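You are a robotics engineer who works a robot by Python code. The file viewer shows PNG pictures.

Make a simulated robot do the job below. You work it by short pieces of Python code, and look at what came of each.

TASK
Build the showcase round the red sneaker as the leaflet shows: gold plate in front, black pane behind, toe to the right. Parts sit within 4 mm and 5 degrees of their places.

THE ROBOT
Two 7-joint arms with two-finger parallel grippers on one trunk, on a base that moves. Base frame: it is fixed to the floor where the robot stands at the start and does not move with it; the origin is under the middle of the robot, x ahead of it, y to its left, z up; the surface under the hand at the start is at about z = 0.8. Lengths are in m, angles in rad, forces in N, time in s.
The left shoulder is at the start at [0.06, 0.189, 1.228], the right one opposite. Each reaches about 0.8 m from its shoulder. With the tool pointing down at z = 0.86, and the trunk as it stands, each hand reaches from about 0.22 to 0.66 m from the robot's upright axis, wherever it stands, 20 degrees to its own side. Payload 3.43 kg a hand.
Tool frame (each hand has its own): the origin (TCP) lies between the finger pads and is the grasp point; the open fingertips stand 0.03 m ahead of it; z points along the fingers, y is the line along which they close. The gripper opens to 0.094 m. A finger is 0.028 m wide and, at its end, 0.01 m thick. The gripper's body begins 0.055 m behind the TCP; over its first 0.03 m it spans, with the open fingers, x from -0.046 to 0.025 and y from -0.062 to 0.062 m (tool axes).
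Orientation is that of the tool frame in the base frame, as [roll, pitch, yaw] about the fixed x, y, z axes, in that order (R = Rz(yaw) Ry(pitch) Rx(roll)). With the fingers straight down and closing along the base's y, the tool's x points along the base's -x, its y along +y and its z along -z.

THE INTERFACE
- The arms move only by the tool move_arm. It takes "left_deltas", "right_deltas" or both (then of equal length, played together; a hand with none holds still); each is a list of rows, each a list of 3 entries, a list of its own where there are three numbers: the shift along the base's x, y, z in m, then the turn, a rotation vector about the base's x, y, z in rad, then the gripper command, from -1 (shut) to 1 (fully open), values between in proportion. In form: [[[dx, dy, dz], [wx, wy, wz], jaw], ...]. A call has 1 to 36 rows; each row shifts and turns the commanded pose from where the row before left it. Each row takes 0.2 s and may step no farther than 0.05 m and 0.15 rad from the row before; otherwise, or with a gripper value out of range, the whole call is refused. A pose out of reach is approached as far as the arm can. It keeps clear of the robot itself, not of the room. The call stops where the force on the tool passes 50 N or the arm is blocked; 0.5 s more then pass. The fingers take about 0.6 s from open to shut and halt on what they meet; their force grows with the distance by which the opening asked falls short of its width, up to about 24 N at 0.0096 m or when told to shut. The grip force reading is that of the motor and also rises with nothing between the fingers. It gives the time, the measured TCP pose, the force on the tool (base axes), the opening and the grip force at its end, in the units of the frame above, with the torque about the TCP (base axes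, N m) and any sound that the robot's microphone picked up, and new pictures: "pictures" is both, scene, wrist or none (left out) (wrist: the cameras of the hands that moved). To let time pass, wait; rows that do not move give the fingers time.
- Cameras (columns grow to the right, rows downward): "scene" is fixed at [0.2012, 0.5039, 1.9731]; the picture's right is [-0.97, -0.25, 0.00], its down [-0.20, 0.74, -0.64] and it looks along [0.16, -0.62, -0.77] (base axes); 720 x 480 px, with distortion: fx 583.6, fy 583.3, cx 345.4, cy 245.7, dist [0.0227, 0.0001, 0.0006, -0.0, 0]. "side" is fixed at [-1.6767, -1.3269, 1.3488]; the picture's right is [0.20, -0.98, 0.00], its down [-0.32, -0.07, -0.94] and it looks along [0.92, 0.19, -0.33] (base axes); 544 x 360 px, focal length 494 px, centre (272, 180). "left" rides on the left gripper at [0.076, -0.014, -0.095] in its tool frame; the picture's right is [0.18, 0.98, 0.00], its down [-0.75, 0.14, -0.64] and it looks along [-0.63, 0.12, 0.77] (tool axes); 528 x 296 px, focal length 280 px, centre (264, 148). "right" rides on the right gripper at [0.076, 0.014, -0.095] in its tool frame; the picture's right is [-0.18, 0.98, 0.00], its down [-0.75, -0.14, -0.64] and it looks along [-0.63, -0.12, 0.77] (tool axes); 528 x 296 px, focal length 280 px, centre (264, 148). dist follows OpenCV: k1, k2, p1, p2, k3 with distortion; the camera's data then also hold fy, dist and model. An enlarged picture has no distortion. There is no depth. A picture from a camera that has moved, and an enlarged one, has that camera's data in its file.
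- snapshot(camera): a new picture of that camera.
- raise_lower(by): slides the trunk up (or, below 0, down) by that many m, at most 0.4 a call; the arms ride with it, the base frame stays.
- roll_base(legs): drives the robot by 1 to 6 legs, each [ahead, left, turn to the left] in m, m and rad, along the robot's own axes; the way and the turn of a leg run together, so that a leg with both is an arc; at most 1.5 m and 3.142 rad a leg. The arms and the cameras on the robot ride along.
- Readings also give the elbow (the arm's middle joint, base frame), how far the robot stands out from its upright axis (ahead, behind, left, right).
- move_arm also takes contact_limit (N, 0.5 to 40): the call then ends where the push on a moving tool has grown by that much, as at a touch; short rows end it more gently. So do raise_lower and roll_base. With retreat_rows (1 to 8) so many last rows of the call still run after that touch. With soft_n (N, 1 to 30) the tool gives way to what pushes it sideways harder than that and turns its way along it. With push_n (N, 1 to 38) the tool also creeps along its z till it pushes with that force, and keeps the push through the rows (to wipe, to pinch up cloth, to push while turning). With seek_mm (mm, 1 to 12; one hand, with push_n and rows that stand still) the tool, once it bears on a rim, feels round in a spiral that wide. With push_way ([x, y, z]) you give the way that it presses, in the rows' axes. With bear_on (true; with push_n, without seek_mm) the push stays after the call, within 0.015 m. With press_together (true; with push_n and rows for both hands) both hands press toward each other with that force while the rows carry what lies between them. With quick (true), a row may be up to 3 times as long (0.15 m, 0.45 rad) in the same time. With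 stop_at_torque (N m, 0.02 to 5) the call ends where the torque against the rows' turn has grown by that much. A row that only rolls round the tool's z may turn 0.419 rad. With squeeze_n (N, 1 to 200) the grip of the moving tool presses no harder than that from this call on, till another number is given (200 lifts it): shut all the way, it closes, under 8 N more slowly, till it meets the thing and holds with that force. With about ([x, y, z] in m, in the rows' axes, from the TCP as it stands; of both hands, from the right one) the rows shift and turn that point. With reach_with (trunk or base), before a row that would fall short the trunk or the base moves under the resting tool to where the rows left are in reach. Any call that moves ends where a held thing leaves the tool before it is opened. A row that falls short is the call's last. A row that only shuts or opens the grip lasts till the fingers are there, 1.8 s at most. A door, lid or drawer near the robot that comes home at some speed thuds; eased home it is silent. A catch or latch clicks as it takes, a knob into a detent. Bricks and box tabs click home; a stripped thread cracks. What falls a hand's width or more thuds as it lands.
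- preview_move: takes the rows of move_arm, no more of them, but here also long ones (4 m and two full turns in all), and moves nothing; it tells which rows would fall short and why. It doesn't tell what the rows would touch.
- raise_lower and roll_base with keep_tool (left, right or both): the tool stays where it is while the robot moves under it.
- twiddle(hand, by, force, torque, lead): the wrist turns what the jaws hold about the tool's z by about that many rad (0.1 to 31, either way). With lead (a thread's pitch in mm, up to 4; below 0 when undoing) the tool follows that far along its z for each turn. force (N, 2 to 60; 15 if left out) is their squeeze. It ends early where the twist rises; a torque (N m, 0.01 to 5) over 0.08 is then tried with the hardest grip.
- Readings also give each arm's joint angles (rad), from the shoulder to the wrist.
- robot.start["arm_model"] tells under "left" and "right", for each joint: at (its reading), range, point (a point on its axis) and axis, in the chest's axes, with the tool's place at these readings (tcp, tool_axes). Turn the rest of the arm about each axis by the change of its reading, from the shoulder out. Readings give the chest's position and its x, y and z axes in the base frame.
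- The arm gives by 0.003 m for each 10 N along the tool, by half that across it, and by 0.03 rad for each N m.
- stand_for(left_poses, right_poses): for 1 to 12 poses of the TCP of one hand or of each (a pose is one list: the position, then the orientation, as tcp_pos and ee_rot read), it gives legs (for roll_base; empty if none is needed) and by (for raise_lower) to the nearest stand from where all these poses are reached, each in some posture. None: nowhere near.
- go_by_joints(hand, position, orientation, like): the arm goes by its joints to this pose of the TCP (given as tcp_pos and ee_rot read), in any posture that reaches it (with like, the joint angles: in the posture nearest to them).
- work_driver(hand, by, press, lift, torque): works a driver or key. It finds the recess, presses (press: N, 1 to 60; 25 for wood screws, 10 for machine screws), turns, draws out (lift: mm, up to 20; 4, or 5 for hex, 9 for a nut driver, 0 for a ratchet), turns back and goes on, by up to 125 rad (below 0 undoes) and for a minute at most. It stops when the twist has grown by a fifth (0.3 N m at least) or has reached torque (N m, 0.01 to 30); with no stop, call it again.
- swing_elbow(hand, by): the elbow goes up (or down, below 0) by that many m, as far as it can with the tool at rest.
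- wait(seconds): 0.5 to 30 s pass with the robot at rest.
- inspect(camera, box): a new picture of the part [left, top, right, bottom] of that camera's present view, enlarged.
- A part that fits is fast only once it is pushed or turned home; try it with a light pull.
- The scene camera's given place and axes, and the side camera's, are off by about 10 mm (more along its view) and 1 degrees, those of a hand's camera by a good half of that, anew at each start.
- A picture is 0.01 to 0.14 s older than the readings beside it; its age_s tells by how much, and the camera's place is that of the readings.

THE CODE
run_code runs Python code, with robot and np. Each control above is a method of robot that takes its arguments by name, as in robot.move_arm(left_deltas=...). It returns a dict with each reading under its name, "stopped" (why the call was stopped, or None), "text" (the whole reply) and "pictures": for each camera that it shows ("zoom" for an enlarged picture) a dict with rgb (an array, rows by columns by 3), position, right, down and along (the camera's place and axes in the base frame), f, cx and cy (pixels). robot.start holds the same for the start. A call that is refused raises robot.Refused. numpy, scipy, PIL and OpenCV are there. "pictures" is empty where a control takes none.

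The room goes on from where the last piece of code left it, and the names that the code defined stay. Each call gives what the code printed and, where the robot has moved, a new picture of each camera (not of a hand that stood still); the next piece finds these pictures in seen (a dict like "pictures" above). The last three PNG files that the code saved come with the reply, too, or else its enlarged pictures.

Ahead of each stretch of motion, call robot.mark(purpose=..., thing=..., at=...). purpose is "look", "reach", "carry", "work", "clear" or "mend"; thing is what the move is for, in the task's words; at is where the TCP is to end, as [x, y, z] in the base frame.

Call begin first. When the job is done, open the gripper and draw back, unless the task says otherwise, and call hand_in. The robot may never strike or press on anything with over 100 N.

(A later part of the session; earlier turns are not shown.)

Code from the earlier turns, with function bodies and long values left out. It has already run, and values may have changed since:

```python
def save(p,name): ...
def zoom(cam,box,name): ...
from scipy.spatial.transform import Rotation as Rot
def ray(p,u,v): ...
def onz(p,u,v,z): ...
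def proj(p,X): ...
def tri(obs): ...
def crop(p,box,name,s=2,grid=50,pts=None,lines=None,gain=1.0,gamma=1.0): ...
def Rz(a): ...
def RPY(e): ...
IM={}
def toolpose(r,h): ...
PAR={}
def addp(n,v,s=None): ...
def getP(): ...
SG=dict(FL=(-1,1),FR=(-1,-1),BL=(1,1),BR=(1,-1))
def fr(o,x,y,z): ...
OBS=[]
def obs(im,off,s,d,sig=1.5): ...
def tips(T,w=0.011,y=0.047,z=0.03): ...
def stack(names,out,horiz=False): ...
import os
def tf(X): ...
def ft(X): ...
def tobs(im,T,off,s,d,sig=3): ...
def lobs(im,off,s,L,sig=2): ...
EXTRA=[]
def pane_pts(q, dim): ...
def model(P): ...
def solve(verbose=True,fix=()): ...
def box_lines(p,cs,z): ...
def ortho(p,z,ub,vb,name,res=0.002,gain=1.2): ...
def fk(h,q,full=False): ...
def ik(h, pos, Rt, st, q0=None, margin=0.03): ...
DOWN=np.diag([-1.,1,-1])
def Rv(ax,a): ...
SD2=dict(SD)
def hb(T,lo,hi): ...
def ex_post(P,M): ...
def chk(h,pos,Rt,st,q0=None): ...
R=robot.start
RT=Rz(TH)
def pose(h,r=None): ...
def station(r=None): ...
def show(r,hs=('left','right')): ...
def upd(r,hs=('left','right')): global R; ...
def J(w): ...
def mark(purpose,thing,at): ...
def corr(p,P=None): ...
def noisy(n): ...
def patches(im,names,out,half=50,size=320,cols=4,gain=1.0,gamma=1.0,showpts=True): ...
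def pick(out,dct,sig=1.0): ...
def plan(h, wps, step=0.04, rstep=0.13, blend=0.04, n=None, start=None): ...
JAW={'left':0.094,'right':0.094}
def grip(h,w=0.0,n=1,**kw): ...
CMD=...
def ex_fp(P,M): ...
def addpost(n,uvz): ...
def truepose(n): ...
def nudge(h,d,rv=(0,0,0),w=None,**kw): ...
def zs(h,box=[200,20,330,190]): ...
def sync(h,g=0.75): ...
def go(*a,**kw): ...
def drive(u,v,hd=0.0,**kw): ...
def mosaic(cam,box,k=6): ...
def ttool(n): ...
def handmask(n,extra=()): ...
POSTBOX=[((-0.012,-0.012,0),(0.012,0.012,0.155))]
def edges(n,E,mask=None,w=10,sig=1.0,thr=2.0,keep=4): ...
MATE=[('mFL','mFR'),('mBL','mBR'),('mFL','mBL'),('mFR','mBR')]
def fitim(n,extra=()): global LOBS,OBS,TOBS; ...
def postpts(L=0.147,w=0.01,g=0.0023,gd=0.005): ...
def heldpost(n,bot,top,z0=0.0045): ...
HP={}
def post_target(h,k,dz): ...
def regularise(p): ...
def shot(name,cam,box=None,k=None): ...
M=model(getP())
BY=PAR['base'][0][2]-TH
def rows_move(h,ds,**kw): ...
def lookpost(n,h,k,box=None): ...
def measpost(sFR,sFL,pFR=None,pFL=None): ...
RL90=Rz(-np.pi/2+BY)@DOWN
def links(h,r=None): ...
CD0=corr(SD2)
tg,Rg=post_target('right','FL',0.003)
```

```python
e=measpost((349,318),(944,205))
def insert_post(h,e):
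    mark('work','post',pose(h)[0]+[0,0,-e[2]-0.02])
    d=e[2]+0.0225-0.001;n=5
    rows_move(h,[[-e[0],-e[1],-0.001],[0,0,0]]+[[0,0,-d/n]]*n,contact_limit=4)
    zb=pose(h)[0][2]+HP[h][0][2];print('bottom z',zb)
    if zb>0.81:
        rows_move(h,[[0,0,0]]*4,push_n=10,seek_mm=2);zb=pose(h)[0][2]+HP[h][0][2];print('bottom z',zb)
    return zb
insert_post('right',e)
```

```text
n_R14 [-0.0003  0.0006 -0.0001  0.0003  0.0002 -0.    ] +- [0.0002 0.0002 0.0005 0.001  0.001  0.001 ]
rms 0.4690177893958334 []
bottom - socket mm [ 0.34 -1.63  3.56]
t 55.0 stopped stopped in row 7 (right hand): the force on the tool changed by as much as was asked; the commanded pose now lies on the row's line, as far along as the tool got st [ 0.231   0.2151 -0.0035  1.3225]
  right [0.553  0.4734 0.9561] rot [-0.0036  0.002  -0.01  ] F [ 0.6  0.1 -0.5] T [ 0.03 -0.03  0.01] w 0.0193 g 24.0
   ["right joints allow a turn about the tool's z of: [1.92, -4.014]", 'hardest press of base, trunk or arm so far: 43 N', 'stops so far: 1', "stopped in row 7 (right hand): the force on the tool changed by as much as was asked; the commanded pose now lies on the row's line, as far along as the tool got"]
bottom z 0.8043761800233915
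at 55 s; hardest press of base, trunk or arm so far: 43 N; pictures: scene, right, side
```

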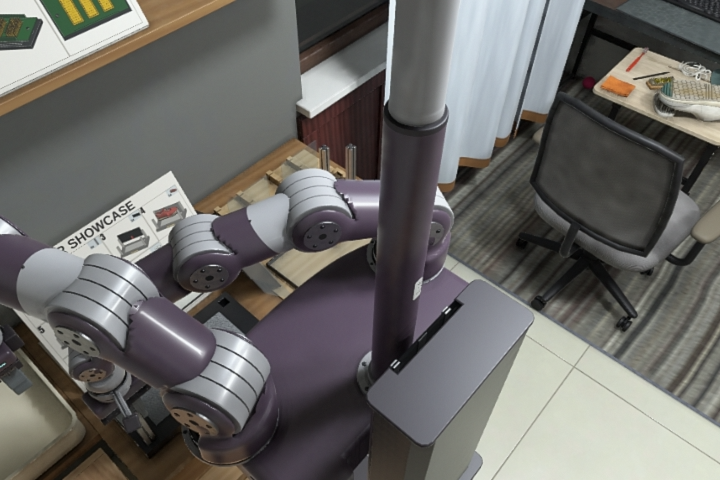

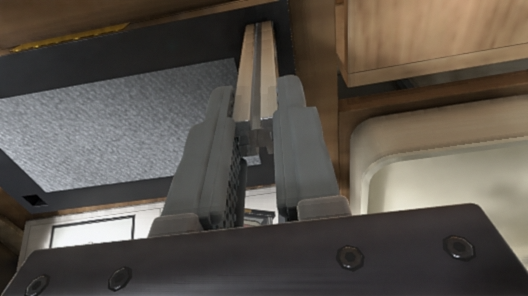

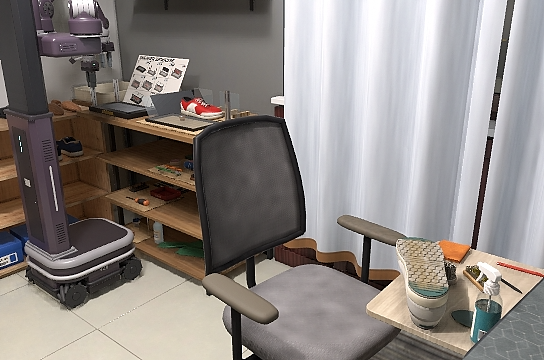

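```python
def obox(lo,hi,Rm=np.eye(3),o=(0,0,0)):
    lo=np.array(lo,float);hi=np.array(hi,float);return (np.array(o)+Rm@((lo+hi)/2),Rm,(hi-lo)/2)
def paneframe(n):
    q=PAR['pane_'+n][0];pts,Rm=pane_pts(q,PAR['pdim'][0]);return tf(pts['BF']),RT.T@Rm
BC=tf(fr(PAR['base'][0],0,0,0));RB=Rz(BY)
OB=dict(table=obox([0.4765,-0.387,0.77],[1.02,0.533,0.8]),board=obox([0.512,-0.365,0.8],[0.95,0.056,0.806]),base=obox([-0.095,-0.178,0.8],[0.095,0.178,0.825],RB,BC),
 leaflet=obox([0,0,0],[0.06,0.422,0.3],Rv([0,1,0],np.arctan(0.562)),[0.752,0.084,0.803]),lid=obox([0.536,-0.326,0.806],[0.711,0.014,0.822]),knob=obox([0.609,-0.171,0.82],[0.638,-0.142,0.846]),
 shoeA=obox([0.735,-0.15,0.806],[0.825,-0.003,0.897]),shoeB=obox([0.725,-0.268,0.806],[0.825,-0.15,0.865]),E1=obox([0.845,-0.136,0.806],[0.851,0.0,0.933]),E2=obox([0.845,-0.319,0.806],[0.851,-0.183,0.933]),rack=obox([0.83,-0.305,0.806],[0.945,-0.013,0.835]),
 hFR=obox([0.7326,-0.35,0.806],[0.7526,-0.33,0.953]),hBL=obox([0.7827,-0.3,0.806],[0.8027,-0.28,0.953]),holder=obox([0.72,-0.364,0.806],[0.816,-0.267,0.817]),
 shelfL=obox([-0.6,0.62,1.35],[1.02,0.85,1.75]),shelfB=obox([0.775,-0.45,1.41],[1.02,0.6,1.8]),wallB=obox([1.01,-0.45,0],[1.1,0.9,2]),wallL=obox([-1,0.84,0],[1.1,0.9,2]),tub=obox([0.655,0.545,0.8],[1.0,0.84,0.91]),shoes=obox([-0.4,0.55,0],[0.62,0.84,0.92]),
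 curtain=obox([0.76,-1.6,0],[1.1,-0.56,2]),sill=obox([0.93,-1.2,0.85],[1.1,-0.42,0.93]),chair=obox([0.0,-1.4,0],[0.52,-0.82,1.02]))
def addsock(k): c=tf(M['s'+k]);OB['post'+k]=obox([-0.01,-0.01,0.805],[0.01,0.01,0.952],RB,[c[0],c[1],0])
addsock('BL');addsock('FL')
for n,N in(('k','K'),('c','C')): o,Rm=paneframe(n);OB[N]=obox([0,-0.002,0],[0.3,0.002,0.125],Rm,o)
def boxpts(lo,hi,d=0.006):
    g=[np.linspace(lo[i],hi[i],max(2,int(np.ceil((hi[i]-lo[i])/d))+1)) for i in range(3)]
    X=np.stack(np.meshgrid(*g,indexing='ij'),-1).reshape(-1,3);m=np.zeros(len(X),bool)
    for i in range(3): m|=np.isclose(X[:,i],lo[i])|np.isclose(X[:,i],hi[i])
    return X[m]
def handpts(h,w):
    s=1 if h=='right' else -1;a=w/2
    B=[((-0.014,a,0.003),(0.014,a+0.011,0.03)),((-0.014,-a-0.011,0.003),(0.014,-a,0.03)),((-0.015,a-0.001,-0.06),(0.015,a+0.018,0.004)),((-0.015,-a-0.018,-0.06),(0.015,-a+0.001,0.004)),((-0.025,-0.048,-0.108),(0.025,0.048,-0.055)),((-0.046,-0.022,-0.118),(-0.025,0.022,-0.074)),((-0.04,-0.04,-0.2),(0.04,0.04,-0.108)),((0.065,s*0.016-0.018,-0.126),(0.105,s*0.016+0.018,-0.086))]
    return np.concatenate([boxpts(*b) for b in B])
def sdf(X,b):
    q=np.abs((X-b[0])@b[1])-b[2];return np.linalg.norm(np.maximum(q,0),axis=1)+np.minimum(q.max(1),0)
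def clear(h,path,held=None,skip=(),st=None,lim=0.03,q0=None):
    st=st or station();q=q0 if q0 is not None else R[h+'_joint angles'];best={};worst=0;qs=[]
    dense=[]
    for i,(p,Rm,w) in enumerate(path):
        if i: dense.append((i-0.5,(p+path[i-1][0])/2,Rot.from_matrix(np.array([Rm,path[i-1][1]])).mean().as_matrix(),(w+path[i-1][2])/2))
        dense.append((i,p,Rm,w))
    for i,p,Rm,w in dense:
        sets={'hand':(p+handpts(h,max(w,0.004))@Rm.T,0)}
        if held is not None: sets['held']=(p+held@Rm.T,0)
        if i==int(i):
            q,e,er=ik(h,p,Rm,st,q,margin=0.0);worst=max(worst,e+0.2*er);qs.append(q);L=fk(h,q,True)[2]@Rz(st[2]).T+[st[0],st[1],st[3]]
            sets['upper']=(np.concatenate([np.linspace(L[j],L[j+1],6) for j in(1,2)]),0.07);sets['fore']=(np.concatenate([np.linspace(L[j],L[j+1],8) for j in(3,4)]),0.055)
        for sn,(X,rad) in sets.items():
            for on,b in OB.items():
                if on in skip or (sn,on) in skip: continue
                d=sdf(X,b).min()-rad
                if d<best.get((sn,on),(lim,))[0]: best[(sn,on)]=(d,i)
    print(h,'ik err %.1f mm'%(worst*1000),'q end',q.round(2),{a+'/'+b:(round(d*1000),i) for (a,b),(d,i) in sorted(best.items(),key=lambda x:x[1][0])});return qs
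def pane_grasp(n,s,depth,alpha,off=0.0,sx=-1):
    o,Rm=paneframe(n);e1,nn,e3=Rm.T
    z=-np.cos(alpha)*e3+np.sin(alpha)*e1;x=sx*(np.cos(alpha)*e1+np.sin(alpha)*e3);y=np.cross(z,x)
    return o+s*e1+(0.125-depth)*e3+off*nn,np.stack([x,y,z],1)
gC,RC=pane_grasp('c',0.023,0.027,np.radians(20),-0.0015);pre=gC-0.075*RC[:,2];print(gC,pre,RC)
RR90=Rz(np.pi/2+BY)@DOWN
pr=CMD['right'][0];JAW['right']=0.04
WR=[(pr+[0,0,0.06],None,None),([0.53,0.25,1.07],Rz(0.6)@DOWN,None),([0.52,-0.16,1.08],RR90,0.03)]
WL=[(CMD['left'][0]+[0,-0.01,0.02],Rz(0.35)@RL90,None),([0.65,0.3,1.045],Rot.from_matrix(np.array([RC,Rz(-0.4)@DOWN])).mean().as_matrix(),None),(pre,RC,0.03)]
pp=go(left=WL,right=WR,preview=True)
print([round(float(np.linalg.norm(a[0]-b[0])),3) for a,b in zip(pp['left'][1],pp['right'][1])])
ql=clear('left',pp['left'][1]+[(gC,RC,0.03)]);qr=clear('right',pp['right'][1]);print(np.array(ql).round(2))
JAW['right']=0.0
```

```text
[0.6119 0.0903 0.888 ] [0.5921 0.1359 0.9441] [[-0.9585  0.1064  0.2644]
 [-0.0801  0.7899 -0.6079]
 [-0.2735 -0.6039 -0.7487]]
19 every row is in reach
[0.204, 0.2, 0.215, 0.229, 0.233, 0.237, 0.241, 0.246, 0.251, 0.256, 0.261, 0.267, 0.273, 0.281, 0.29, 0.301, 0.314, 0.327, 0.333]
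left ik err 0.0 mm q end [-0.61  1.03  0.98  1.02  2.52  0.63 -1.9 ] {'hand/C': (10, 19), 'hand/K': (11, 19), 'fore/shelfL': (13, 0)}
right ik err 0.0 mm q end [ 0.68  0.19  0.83  1.82 -0.    0.3  -2.24] {'hand/postFL': (10, 0)}
[[ 0.38  0.86  0.35  1.33  0.01  0.6  -1.9 ]
 [ 0.38  0.84  0.35  1.35  0.    0.6  -1.78]
 [ 0.36  0.83  0.34  1.38 -0.    0.6  -1.65]
 [ 0.34  0.8   0.35  1.41  0.03  0.6  -1.54]
 [ 0.31  0.76  0.37  1.45  0.1   0.58 -1.46]
 [ 0.27  0.73  0.4   1.5   0.18  0.55 -1.38]
 [ 0.22  0.7   0.42  1.55  0.28  0.52 -1.32]
 [ 0.18  0.67  0.45  1.59  0.4   0.48 -1.27]
 [ 0.13  0.64  0.49  1.63  0.53  0.45 -1.25]
 [ 0.08  0.61  0.52  1.66  0.69  0.41 -1.24]
 [ 0.02  0.58  0.57  1.69  0.88  0.38 -1.26]
 [-0.04  0.54  0.62  1.7   1.1   0.36 -1.31]
 [-0.11  0.52  0.7   1.69  1.37  0.35 -1.42]
 [-0.17  0.52  0.8   1.64  1.67  0.38 -1.63]
 [-0.24  0.5   0.94  1.55  1.9   0.44 -1.76]
 [-0.31  0.52  1.05  1.45  2.09  0.5  -1.86]
 [-0.39  0.58  1.11  1.38  2.27  0.58 -1.93]
 [-0.48  0.65  1.16  1.29  2.42  0.66 -1.96]
 [-0.52  0.68  1.19  1.23  2.48  0.69 -1.96]
 [-0.61  1.03  0.98  1.02  2.52  0.63 -1.9 ]]
at 55 s; hardest press of base, trunk or arm so far: 43 N; pictures: scene, side
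```

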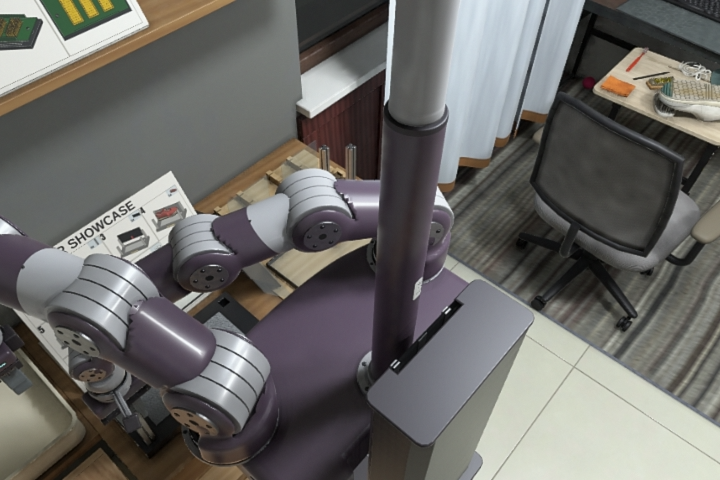

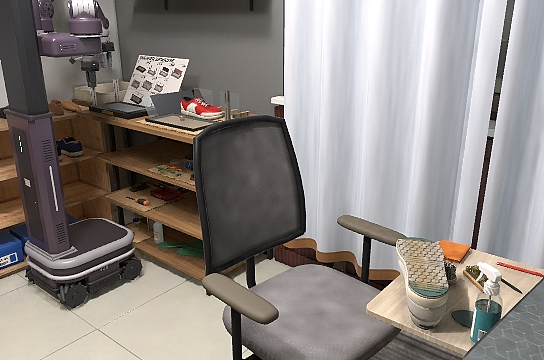

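```python
PANE=boxpts([0,-0.002,0],[0.3,0.002,0.125],0.004)
def extraction(gC,RC):
    o,Rm=paneframe('c');q=PAR['pane_c'][0];Ry=Rz(q[3])
    rel=(Rm.T@(gC-o),Rm.T@RC)
    def hp(o2,R2): return (o2+R2@rel[0],R2@rel[1],None)
    lean=lambda a:Rot.from_euler('x',-np.radians(a)).as_matrix()
    W=[hp(o+Ry@[-0.004,0.005,0.014],Ry@lean(29)),hp(o+Ry@[-0.025,0.022,0.05],Ry@lean(15)),hp(o+Ry@[-0.06,0.055,0.12],Ry@lean(0))]
    W+=[hp([0.52,0.2,0.93],Rz(-0.75)),hp([0.56,0.335,0.885],Rz(-np.pi/2+BY))]
    return W,(PANE-rel[0])@rel[1],rel
WX,heldC,relC=extraction(gC,RC)
_,path=plan('left',WX[:2],0.012,0.06,0.008,start=(gC,RC));_,path2=plan('left',WX[2:],0.03,0.11,0.04,start=WX[1][:2])
for p_ in(path,path2): p_[:]=[(a,b,0.004) for a,b,c in p_]
qs=clear('left',path,heldC,skip=['C'],q0=ql[-1]);qs2=clear('left',path2,heldC,skip=['C'],q0=qs[-1]);print(np.array(qs+qs2).round(2)[::2]);print(WX[-1][0])
```

```text
left ik err 0.0 mm q end [-0.84  0.44  1.65  0.53  2.72 -0.1  -1.97] {'held/K': (-1, 0), 'held/E1': (-1, 0), 'held/leaflet': (4, 0), 'held/lid': (4, 0), 'held/board': (5, 0), 'held/shoeA': (6, 0), 'hand/K': (7, 0), 'held/rack': (8, 0), 'held/table': (11, 0)}
left ik err 0.0 mm q end [-0.08  0.23  1.38  1.38  1.22  0.37 -2.69] {'held/K': (14, 0), 'held/leaflet': (22, 2), 'held/E1': (26, 0), 'held/shoeA': (29, 8.5)}
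[[-0.63  1.    0.98  1.05  2.55  0.6  -1.92]
 [-0.69  0.9   0.98  1.11  2.68  0.47 -2.01]
 [-0.76  0.77  1.04  1.13  2.85  0.33 -2.14]
 [-0.83  0.47  1.62  0.57  2.78 -0.05 -2.04]
 [-0.88  0.36  1.65  0.59  2.58 -0.17 -1.82]
 [-0.98  0.16  1.65  0.72  2.53 -0.44 -1.75]
 [-0.93 -0.01  1.66  0.96  2.46 -0.31 -1.91]
 [-0.84 -0.1   1.64  1.18  2.33 -0.13 -2.06]
 [-0.71 -0.14  1.61  1.34  2.17  0.03 -2.22]
 [-0.53 -0.1   1.58  1.4   1.93  0.16 -2.36]
 [-0.35  0.    1.53  1.41  1.69  0.26 -2.52]
 [-0.18  0.13  1.44  1.4   1.43  0.33 -2.64]
 [-0.08  0.23  1.38  1.38  1.22  0.37 -2.69]]
[0.5583 0.312  0.983 ]
at 55 s; hardest press of base, trunk or arm so far: 43 N; pictures: none, as the robot has not moved
```

```python
gC,RC=pane_grasp('c',0.016,0.024,np.radians(45),-0.0015);pre=gC-0.075*RC[:,2];print(gC,pre)
st=station();qg,e,er=ik('left',pre,RC,st,[-0.8,0.5,0.8,1.5,-0.1,-0.9,0.3]);print(qg.round(2),e,er)
qn=np.array(R['left_joint angles'])
def jpath(h,q0,q1,w,n=20):
    st=station();out=[]
    for t in np.linspace(0,1,n):
        p,Rm=fk(h,q0+t*(q1-q0));out.append((Rz(st[2])@p+[st[0],st[1],st[3]],Rz(st[2])@Rm,w))
    return out
jp=jpath('left',qn,qg,0.03);print(np.array([a[0] for a in jp[::3]]));clear('left',jp)
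qa=clear('left',[(pre+t*(gC-pre),RC,0.03) for t in np.linspace(0,1,5)],q0=qg)
def extraction(gC,RC):
    o,Rm=paneframe('c');q=PAR['pane_c'][0];Ry=Rz(q[3])
    rel=(Rm.T@(gC-o),Rm.T@RC)
    def hp(o2,R2): return (o2+R2@rel[0],R2@rel[1],None)
    lean=lambda a:Rot.from_euler('x',-np.radians(a)).as_matrix()
    W=[hp(o+Ry@[-0.003,0.007,0.016],Ry@lean(30)),hp(o+Ry@[-0.015,0.025,0.055],Ry@lean(15)),hp(o+Ry@[-0.035,0.06,0.125],Ry@lean(0))]
    W+=[hp([0.56,0.2,0.935],Rz(-0.75)),hp([0.575,0.30,0.885],Rz(-np.pi/2+BY))]
    return W,(PANE-rel[0])@rel[1],rel
WX,heldC,relC=extraction(gC,RC)
_,path=plan('left',WX[:2],0.012,0.06,0.008,start=(gC,RC));_,path2=plan('left',WX[2:],0.03,0.11,0.04,start=WX[1][:2])
for p_ in(path,path2): p_[:]=[(a,b,0.004) for a,b,c in p_]
qs=clear('left',path,heldC,skip=['C'],q0=qa[-1]);qs2=clear('left',path2,heldC,skip=['C'],q0=qs[-1]);print(np.array(qs+qs2).round(2)[::2]);print(WX[-1][0])
```

```text
[0.6052 0.093  0.8904] [0.5568 0.1318 0.9326]
[-0.89  1.    0.96  1.5   0.18 -1.29  0.89] 3.453866949906056e-08 3.1084518058602207e-07
[[0.7174 0.5765 1.0399]
 [0.7471 0.487  0.9967]
 [0.7519 0.3961 0.9628]
 [0.7335 0.3112 0.9387]
 [0.6954 0.238  0.9247]
 [0.6423 0.1806 0.9212]
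 [0.5792 0.1409 0.9281]]
left ik err 0.0 mm q end [-0.89  1.01  0.94  1.51  0.18 -1.29  0.89] {'hand/C': (1, 17.5), 'fore/shelfL': (12, 0), 'hand/postBL': (20, 3.5), 'hand/K': (22, 16.5)}
left ik err 0.0 mm q end [-0.84  1.21  0.81  1.25  0.15 -1.1   0.84] {'hand/K': (10, 4), 'hand/C': (10, 2.5)}
left ik err 0.0 mm q end [-1.02  0.96  0.65  1.58  0.61 -0.86  0.4 ] {'held/K': (-1, 0), 'held/E1': (0, 0), 'held/leaflet': (3, 0), 'held/lid': (4, 0), 'held/board': (6, 0), 'held/shoeA': (6, 0), 'hand/K': (6, 0), 'held/rack': (9, 0), 'held/table': (12, 0)}
left ik err 0.0 mm q end [ 0.09  0.93  0.52  1.83 -1.53 -0.78 -0.19] {'held/K': (7, 11), 'held/leaflet': (15, 2), 'held/shoeA': (24, 10), 'held/E1': (27, 5)}
[[-0.85  1.19  0.8   1.28  0.18 -1.08  0.82]
 [-0.9   1.1   0.76  1.39  0.3  -1.01  0.71]
 [-0.96  1.03  0.72  1.49  0.43 -0.94  0.59]
 [-1.01  0.97  0.66  1.57  0.57 -0.87  0.44]
 [-1.04  0.91  0.62  1.64  0.69 -0.83  0.32]
 [-1.11  0.77  0.56  1.77  1.01 -0.76 -0.04]
 [-1.    0.65  0.68  1.9   0.61 -0.86  0.07]
 [-0.81  0.6   0.77  1.98  0.21 -0.99  0.06]
 [-0.56  0.59  0.81  2.02 -0.17 -1.06 -0.07]
 [-0.32  0.65  0.79  1.99 -0.54 -1.03 -0.21]
 [-0.12  0.72  0.75  1.93 -0.9  -0.92 -0.28]
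 [ 0.02  0.82  0.65  1.85 -1.27 -0.82 -0.25]
 [ 0.09  0.93  0.52  1.83 -1.53 -0.78 -0.19]]
[0.5733 0.284  0.986 ]
at 55 s; hardest press of base, trunk or arm so far: 43 N; pictures: none, as the robot has not moved
```

```python
mid=pre+[0.02,0.09,0.11]
qm,e,er=ik('left',mid,RC,st,qg);print(qm.round(2),e)
jp=jpath('left',qn,qm,0.03);clear('left',jp,lim=0.06);print(np.array([a[0] for a in jp[::3]]))
R15=shot('R15','right',[0,0,400,200])
mark('clear','post',WR[-1][0])
grip('right',0.04)
R16=shot('R16','right',[130,0,400,200])
CMD['right']=pose('right');pr=CMD['right'][0]
WR=[(pr+[0,0,0.06],None,None),([0.53,0.25,1.07],Rz(0.6)@DOWN,None),([0.52,-0.16,1.10],RR90,0.03)]
go(right=WR)
```

```text
[-0.46  0.57  1.    1.96 -0.18 -1.36  0.74] 5.7968597896426246e-08
left ik err 0.0 mm q end [-0.46  0.57  1.01  1.96 -0.18 -1.36  0.74] {'hand/postBL': (9, 6), 'fore/shelfL': (12, 0), 'upper/shelfL': (40, 0)}
[[0.7174 0.5765 1.0399]
 [0.7295 0.5187 1.013 ]
 [0.7294 0.4564 0.9961]
 [0.7157 0.3925 0.9895]
 [0.6879 0.3311 0.9934]
 [0.6469 0.2765 1.0077]
 [0.5956 0.2331 1.0323]]
t 55.5 stopped None st [ 0.231   0.2153 -0.0035  1.3226]
  right [0.5533 0.474  0.9559] rot [-0.0036  0.004  -0.01  ] F [ 0.   0.1 -0.5] T [-0.02 -0.01  0.01] w 0.0407 g 0.1
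   ["right joints allow a turn about the tool's z of: [1.92, -4.014]", 'hardest press of base, trunk or arm so far: 43 N', 'stops so far: 1']
t 60.5 stopped None st [ 0.231   0.2139 -0.0035  1.3233]
  right [ 0.5209 -0.1611  1.1002] rot [0.0068 0.0051 1.5572] F [0.1 1.1 0.6] T [-0.02 -0.01  0.01] w 0.0294 g 0.2
   ["right joints allow a turn about the tool's z of: [5.236, -0.698]", 'hardest press of base, trunk or arm so far: 43 N', 'stops so far: 1']
   err right [ 0.9 -1.1  0.2] [ 0.0011  0.0076 -0.0039]
at 60 s; hardest press of base, trunk or arm so far: 43 N; pictures: scene, right, side, 445_zoom.png, 446_zoom.png, 447_zoom.png
```

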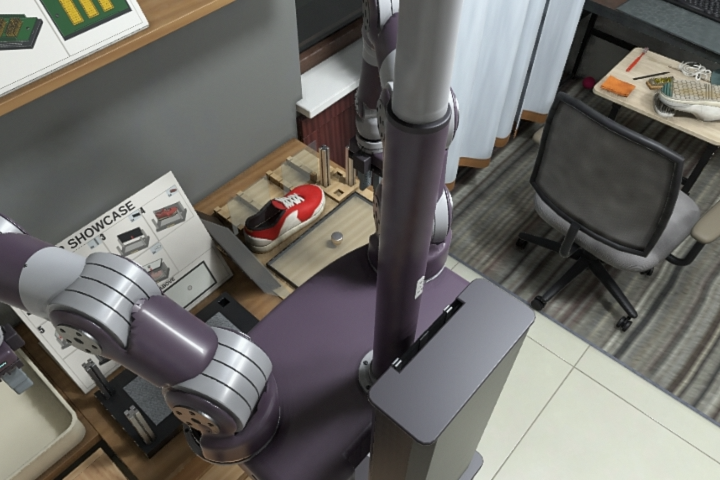

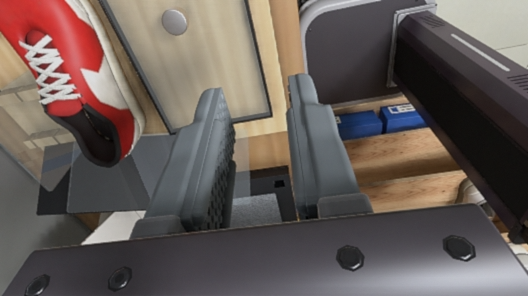

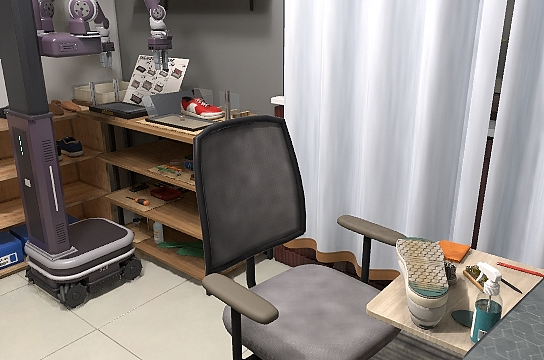

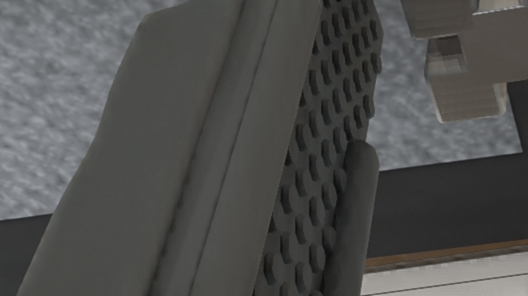

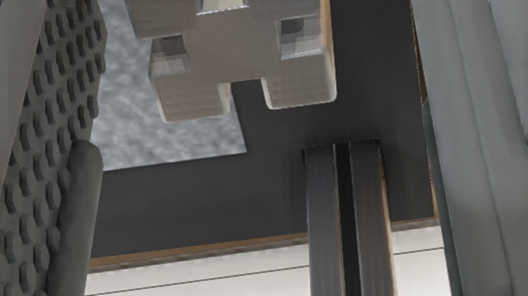

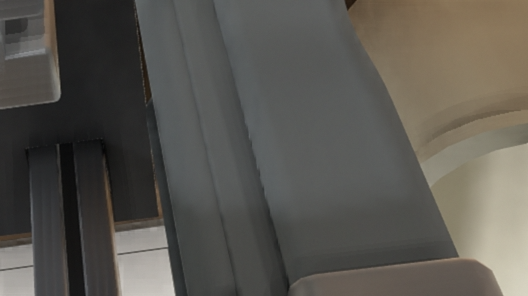

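```python
R17=shot('R17','right',[0,0,330,250]);S17=shot('S17','scene',[190,120,370,320])
M=model(getP())
def ov(n,pairs): 
    C=corr(IM[n]);M=model(getP());return [tuple(proj(C,np.array([M[a],M[b]]))) for a,b in pairs]
PE=[(n+a,n+b) for n in'ck' for a,b in(('BF','BB'),('BB','TB'),('TB','TF'),('TF','BF'))]
crop(R17,[0,0,1100,950],'c1.png',s=1.1,grid=100,pts=proj(corr(R17),np.array([M[n+a] for n in'ck' for a in('BF','BB','TB','TF')]+[M['knob'],M['lBL'],M['lFL']])),gain=1.3)
crop(S17,[0,500,720,1130],'c2.png',s=1.5,grid=100,pts=proj(corr(S17),np.array([M[n+a] for n in'ck' for a in('BF','BB','TB','TF')])),gain=1.3)
A=np.array([0.66,0.35,1.075])
WL=[(CMD['left'][0]+[0,-0.05,0.025],Rz(0.3)@RL90,None),(A,Rz(-0.25)@DOWN,0.03)]
pp=go(left=WL,preview=True);qs=clear('left',pp['left'][1],lim=0.05)
mid=pre+[0.0,0.04,0.06];qm,e,er=ik('left',mid,RC,st,qg);print(qm.round(2),e)
jp=jpath('left',qs[-1],qm,0.03);clear('left',jp,lim=0.07);print(np.array([a[0] for a in jp[::3]]))
```

```text
12 every row is in reach
left ik err 0.0 mm q end [-0.14  0.51  0.54  1.67 -0.    0.42 -0.11] {'fore/shelfL': (22, 0), 'upper/shelfL': (48, 0)}
[-0.75  0.76  1.03  1.75  0.07 -1.37  0.85] 2.372794682854205e-08
left ik err 0.0 mm q end [-0.75  0.52  1.36  1.51  0.07 -1.23  0.84] {'hand/C': (68, 16)}
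[[0.66   0.35   1.075 ]
 [0.6632 0.3117 1.0395]
 [0.6582 0.2752 1.0123]
 [0.6454 0.2419 0.9936]
 [0.6256 0.2133 0.9836]
 [0.5995 0.1906 0.9822]
 [0.5683 0.1744 0.9893]]
at 60 s; hardest press of base, trunk or arm so far: 43 N; pictures: scene, side, c1.png, c2.png
```

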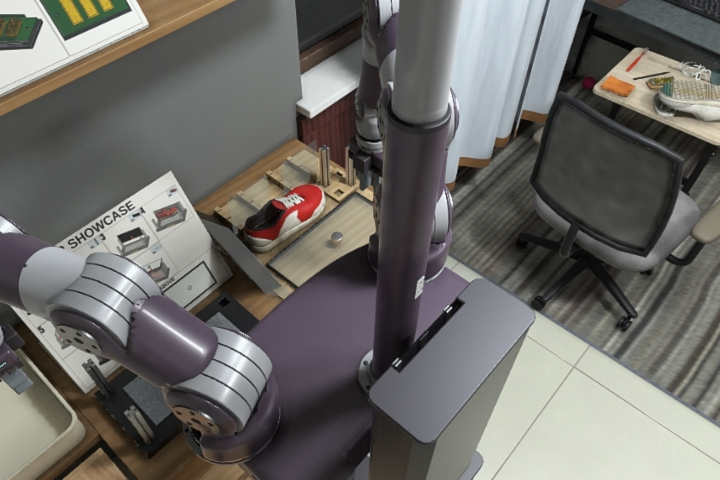

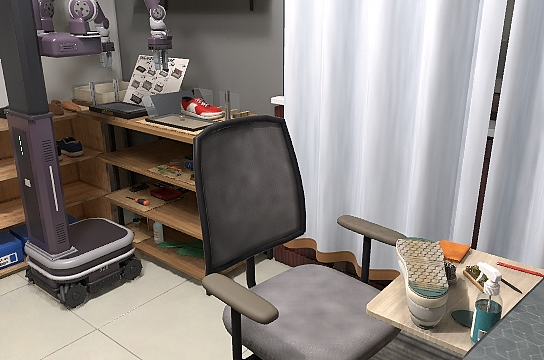

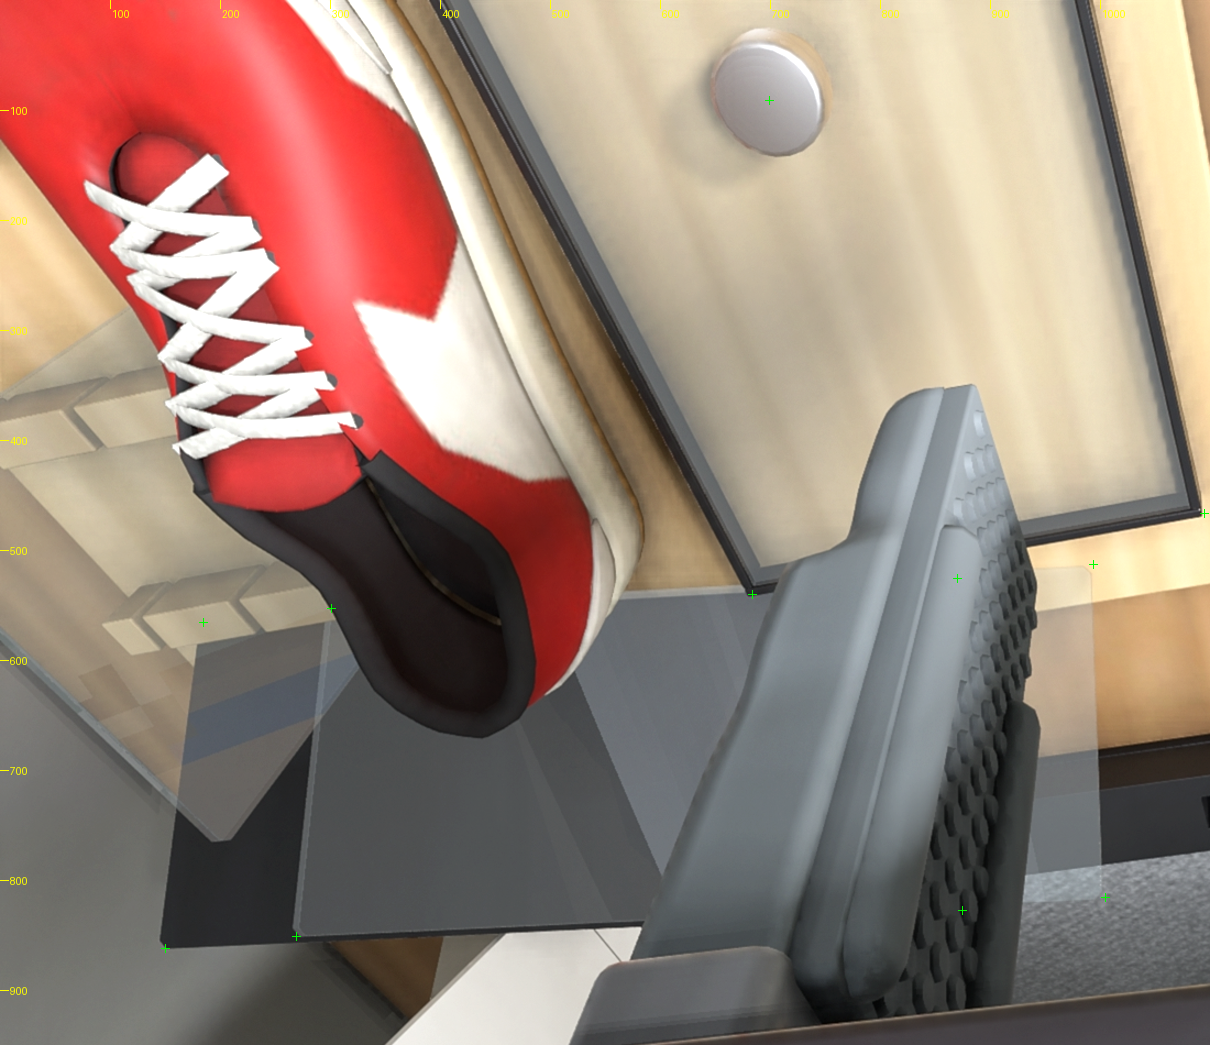

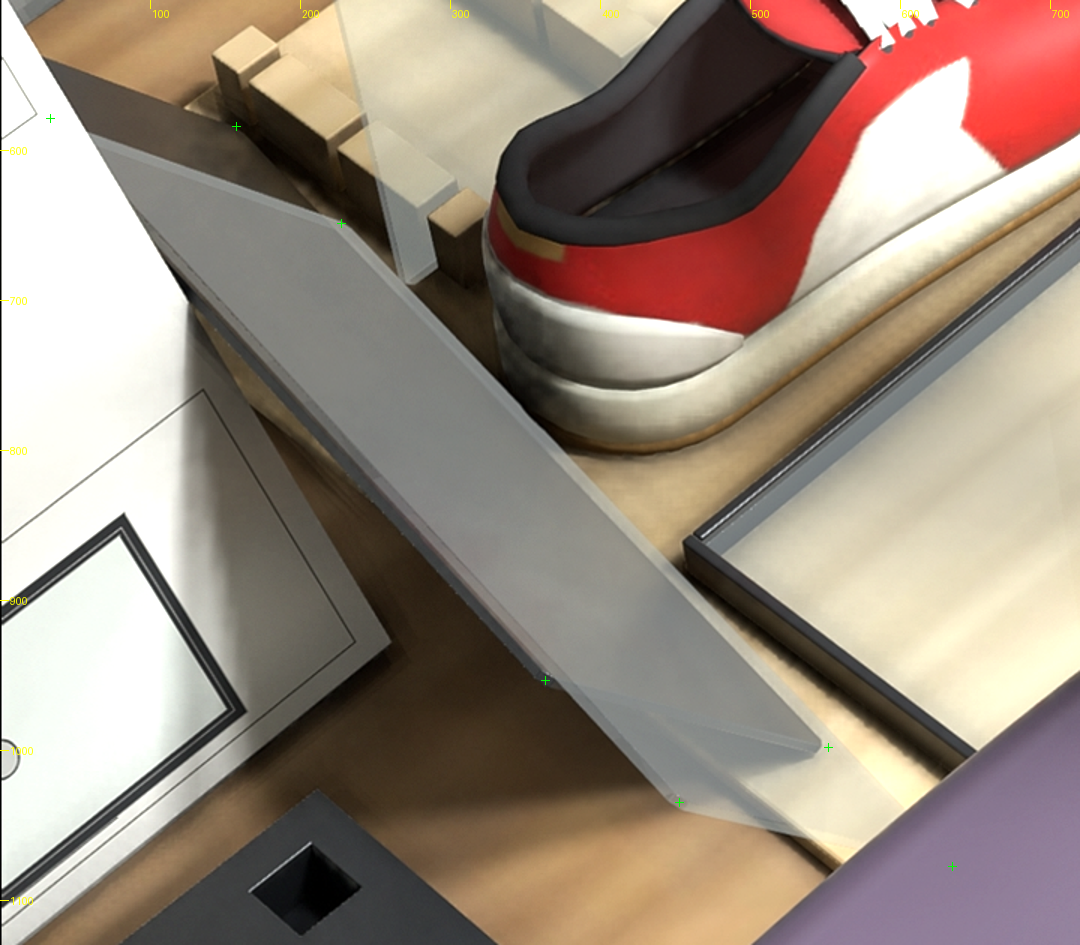

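```python
def byjoints(h,p,Rm,like):
    r=robot.go_by_joints(hand=h,position=ft(p).tolist(),orientation=Rot.from_matrix(RT@Rm).as_euler('xyz').tolist(),like=[float(x) for x in like]);upd(r,(h,));CMD[h]=(np.array(p),Rm);sync(h);print(r[h+'_joint angles']);return r
mark('reach','clear pane',pre)
r=go(left=WL)
if not r['stopped']:
    r=byjoints('left',mid,RC,qm)
    if not r['stopped']:
        go(left=[(pre,RC,0.03)],step=0.03)
        L18=shot('L18','left',[130,0,400,230])
        crop(L18,[0,0,1080,920],'c1.png',s=1.15,grid=100,pts=proj(corr(L18),np.array([M[n+a] for n in'ck' for a in('BF','BB','TB','TF')])),gain=1.3)
```

```text
t 63.7 stopped None st [ 0.2308  0.2134 -0.0035  1.3232]
  left [0.66   0.3517 1.0733] rot [ 0.0007  0.0009 -0.252 ] F [-0.3 -0.1 -0.9] T [-0.    0.03  0.  ] w 0.0307 g 0.1
   ["left joints allow a turn about the tool's z of: [2.793, -2.967]", 'hardest press of base, trunk or arm so far: 43 N', 'stops so far: 1']
   err left [-0.   1.7 -1.7] [ 0.0008  0.0008 -0.002 ]
t 65.9 stopped None st [ 0.2308  0.2136 -0.0035  1.3254]
  left [0.5557 0.1715 0.993 ] rot [-0.6582 -0.7158  0.1293] F [ 0.4 -0.8 -0.1] T [ 0.   -0.01 -0.03] w 0.0307 g 0.0
   ['hardest press of base, trunk or arm so far: 43 N', 'stops so far: 1']
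[-0.744, 0.742, 1.066, 1.726, 0.061, -1.363, 0.845]
t 67.0 stopped None st [ 0.2309  0.2134 -0.0035  1.3254]
  left [0.5582 0.1324 0.9306] rot [-0.6658 -0.713   0.1338] F [ 0.3 -0.5 -0.3] T [ 0.03  0.   -0.02] w 0.0307 g 0.0
   ["left joints allow a turn about the tool's z of: [3.84, -2.094]", 'hardest press of base, trunk or arm so far: 43 N', 'stops so far: 1']
   err left [ 1.4  0.6 -2. ] [-0.0041  0.001   0.0002]
at 67 s; hardest press of base, trunk or arm so far: 43 N; pictures: scene, left, side, c1.png
```

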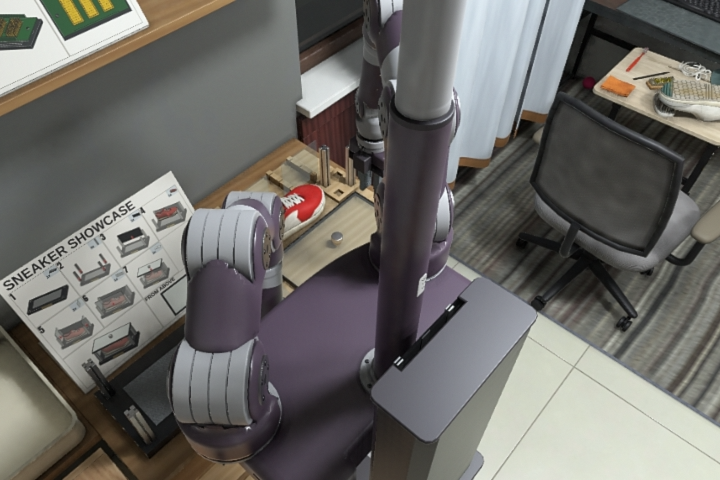

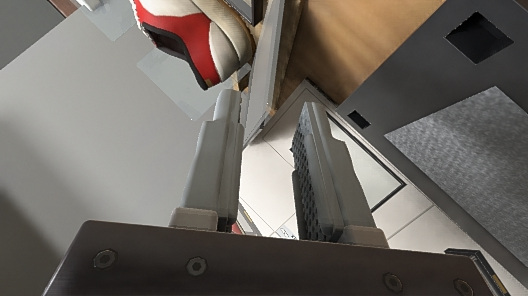

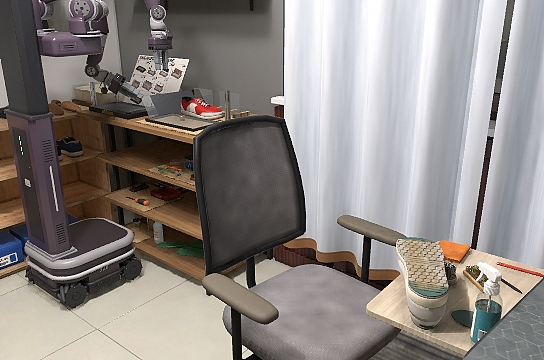

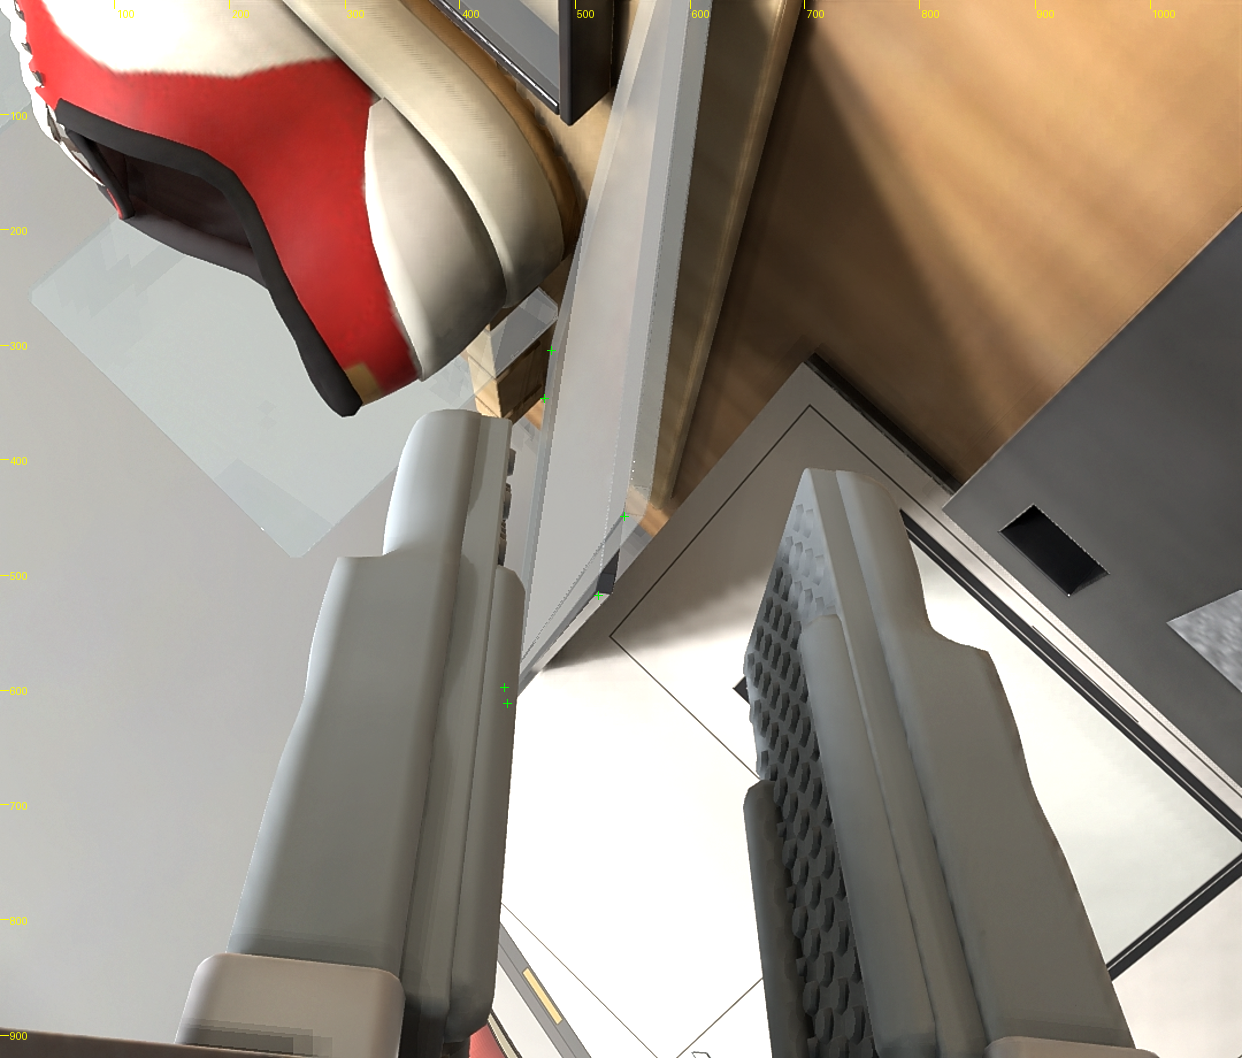

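```python
def ex_under(P,M):
    for n in 'ck':
        pts,Rm=pane_pts(P['pane_'+n],P['pdim'])
        for k,v in pts.items(): M[n+k+'u']=v+0.003*Rm[:,1]
EXTRA.append(ex_under)
lobs('L18',(0,0),1.15,[('cBF','cTF',686,2),('cBF','cTF',626,490),('cBFu','cTFu',712,2),('cBFu','cTFu',646,505),('cTF','cTB',530,648),('cTF','cTB',612,530),('cBF','cBB',642,20),('cBF','cBB',585,212),('kBF','kTF',598,585),('kTFu','kTBu',560,652)],1.0)
obs('L18',(0,0),1.15,dict(kTFu=(612,596)),3)
obs('L18',(0,0),1.15,dict(sBRFR=(1033,504),sBRFL=(1109,573),sBRBL=(1070,597),sBRBR=(1000,532),mBR=(1167,622),bBR=(943,510),lBL=(569,125)),1.5)
obs('R17',(0,0),1.1,dict(knob=(768,98),lBL=(750,597),lFL=(1202,516),cBF=(1091,567),cTF=(1102,897),cTB=(297,937),kTB=(161,948)),2)
OBS[:]=[(o[:4]+(max(o[4],4),) if (o[0] in('MS','L1') and o[1][0] in 'ck' and o[1]!='knob') else o) for o in OBS]
solve(['ct','cr','pane','pdim','n_L18','n_R17','base','lid','ldim'])
M=model(getP())
tp,tR=truepose('L18');o,Rm=paneframe('c');ok,Rk=paneframe('k')
print('C corner in tool',tR.T@(tf(M['cTF'])-tp),'normal in tool',tR.T@Rm[:,1],'K front from C front',Rm.T@(tf(M['kTF'])-tf(M['cTF'])))
for n,N in(('k','K'),('c','C')): o,Rm=paneframe(n);OB[N]=obox([0,0,0],[0.3,0.003,0.125],Rm,o)
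```

```text
ct_scene [-0.0024 -0.0021  0.0039] +- [0.002  0.0019 0.0008]
cr_scene [-0.0021 -0.0101 -0.0028] +- [0.0013 0.0014 0.0007]
ct_side [0.0026 0.0115 0.0041] +- [0.0023 0.0032 0.0034]
cr_side [-0.0044 -0.0094  0.0004] +- [0.0014 0.001  0.0013]
ct_left [-0.0026 -0.0061 -0.0014] +- [0.0003 0.0004 0.0005]
cr_left [-0.0036  0.0052  0.0064] +- [0.0014 0.0014 0.001 ]
ct_right [ 0.0014 -0.0009  0.007 ] +- [0.0002 0.0004 0.0005]
cr_right [-0.0062  0.003  -0.0019] +- [0.0013 0.001  0.0008]
base [ 0.7     0.0001 -0.481 ] +- [0.0003 0.0003 0.0005]
lid [ 0.4853 -0.4212 -0.4612] +- [0.0004 0.0003 0.0014]
ldim [0.0865 0.1693 0.0212 0.045 ] +- [0.0003 0.0002 0.0006 0.0009]
pane_c [ 0.5819  0.0357  0.8095 -0.1327  0.6481  0.0014] +- [0.0006 0.0005 0.0008 0.0025 0.0027 0.0028]
pane_k [ 0.6348  0.0318  0.8093 -0.1331  0.6552  0.0005] +- [0.0007 0.0009 0.0011 0.0032 0.0086 0.0032]
pdim [0.2984 0.1244] +- [0.0008 0.0007]
n_R17 [-0.0001  0.0001 -0.     -0.      0.0002  0.0001] +- [0.0004 0.0004 0.0004 0.0009 0.0009 0.0009]
n_L18 [ 0.0002 -0.0001  0.0002 -0.0003 -0.0003  0.0002] +- [0.0004 0.0004 0.0004 0.001  0.001  0.0009]
rms 1.1503208076260836 [('MS', 'lFL', [-3.0, 5.9]), ('MR_t', 'tip', [-1.6, -11.3]), ('L18', 'cBF-cBB', [-4.8]), ('L4', 'pFRFR', [-6.1, -3.1])]
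C corner in tool [-0.006  -0.0004  0.0463] normal in tool [-0.0033  1.     -0.0037] K front from C front [0.0529 0.0034 0.0018]
at 67 s; hardest press of base, trunk or arm so far: 43 N; pictures: none, as the robot has not moved
```

```python
CMD['left']=(tp,tR)
gC,RC=pane_grasp('c',0.016,0.024,np.radians(45),0.0005)
mark('reach','clear pane',gC)
go(left=[(gC,RC,0.022)],step=0.022)
L19=shot('L19','left',[130,0,400,230])
edges('L19',MATE,handmask('L19'),w=12)
tp,tR=truepose('L19');o,Rm=paneframe('c');print('tcp in pane frame',Rm.T@(tp-o),'normal',tR.T@Rm[:,1])
crop(L19,[0,0,1080,920],'c1.png',s=1.15,grid=100,pts=proj(corr(L19),np.array([M[n+a] for n in'ck' for a in('BF','BB','TB','TF','TFu')]+[M['sBR'+k] for k in SG])),gain=1.3)
```

```text
t 68.2 stopped None st [ 0.2312  0.2132 -0.0035  1.3254]
  left [0.6069 0.0927 0.891 ] rot [-0.6576 -0.7089  0.1325] F [ 0.2 -0.2 -0.8] T [ 0.   -0.03 -0.01] w 0.0228 g 0.0
   ["left joints allow a turn about the tool's z of: [3.84, -2.094]", 'hardest press of base, trunk or arm so far: 43 N', 'stops so far: 1']
   err left [ 0.9 -1.8  1.3] [0.0033 0.0035 0.0008]
L19 []
tcp in pane frame [ 0.0167 -0.0008  0.1017] normal [-0.0012  1.      0.0037]
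at 68 s; hardest press of base, trunk or arm so far: 43 N; pictures: scene, left, side, c1.png
```

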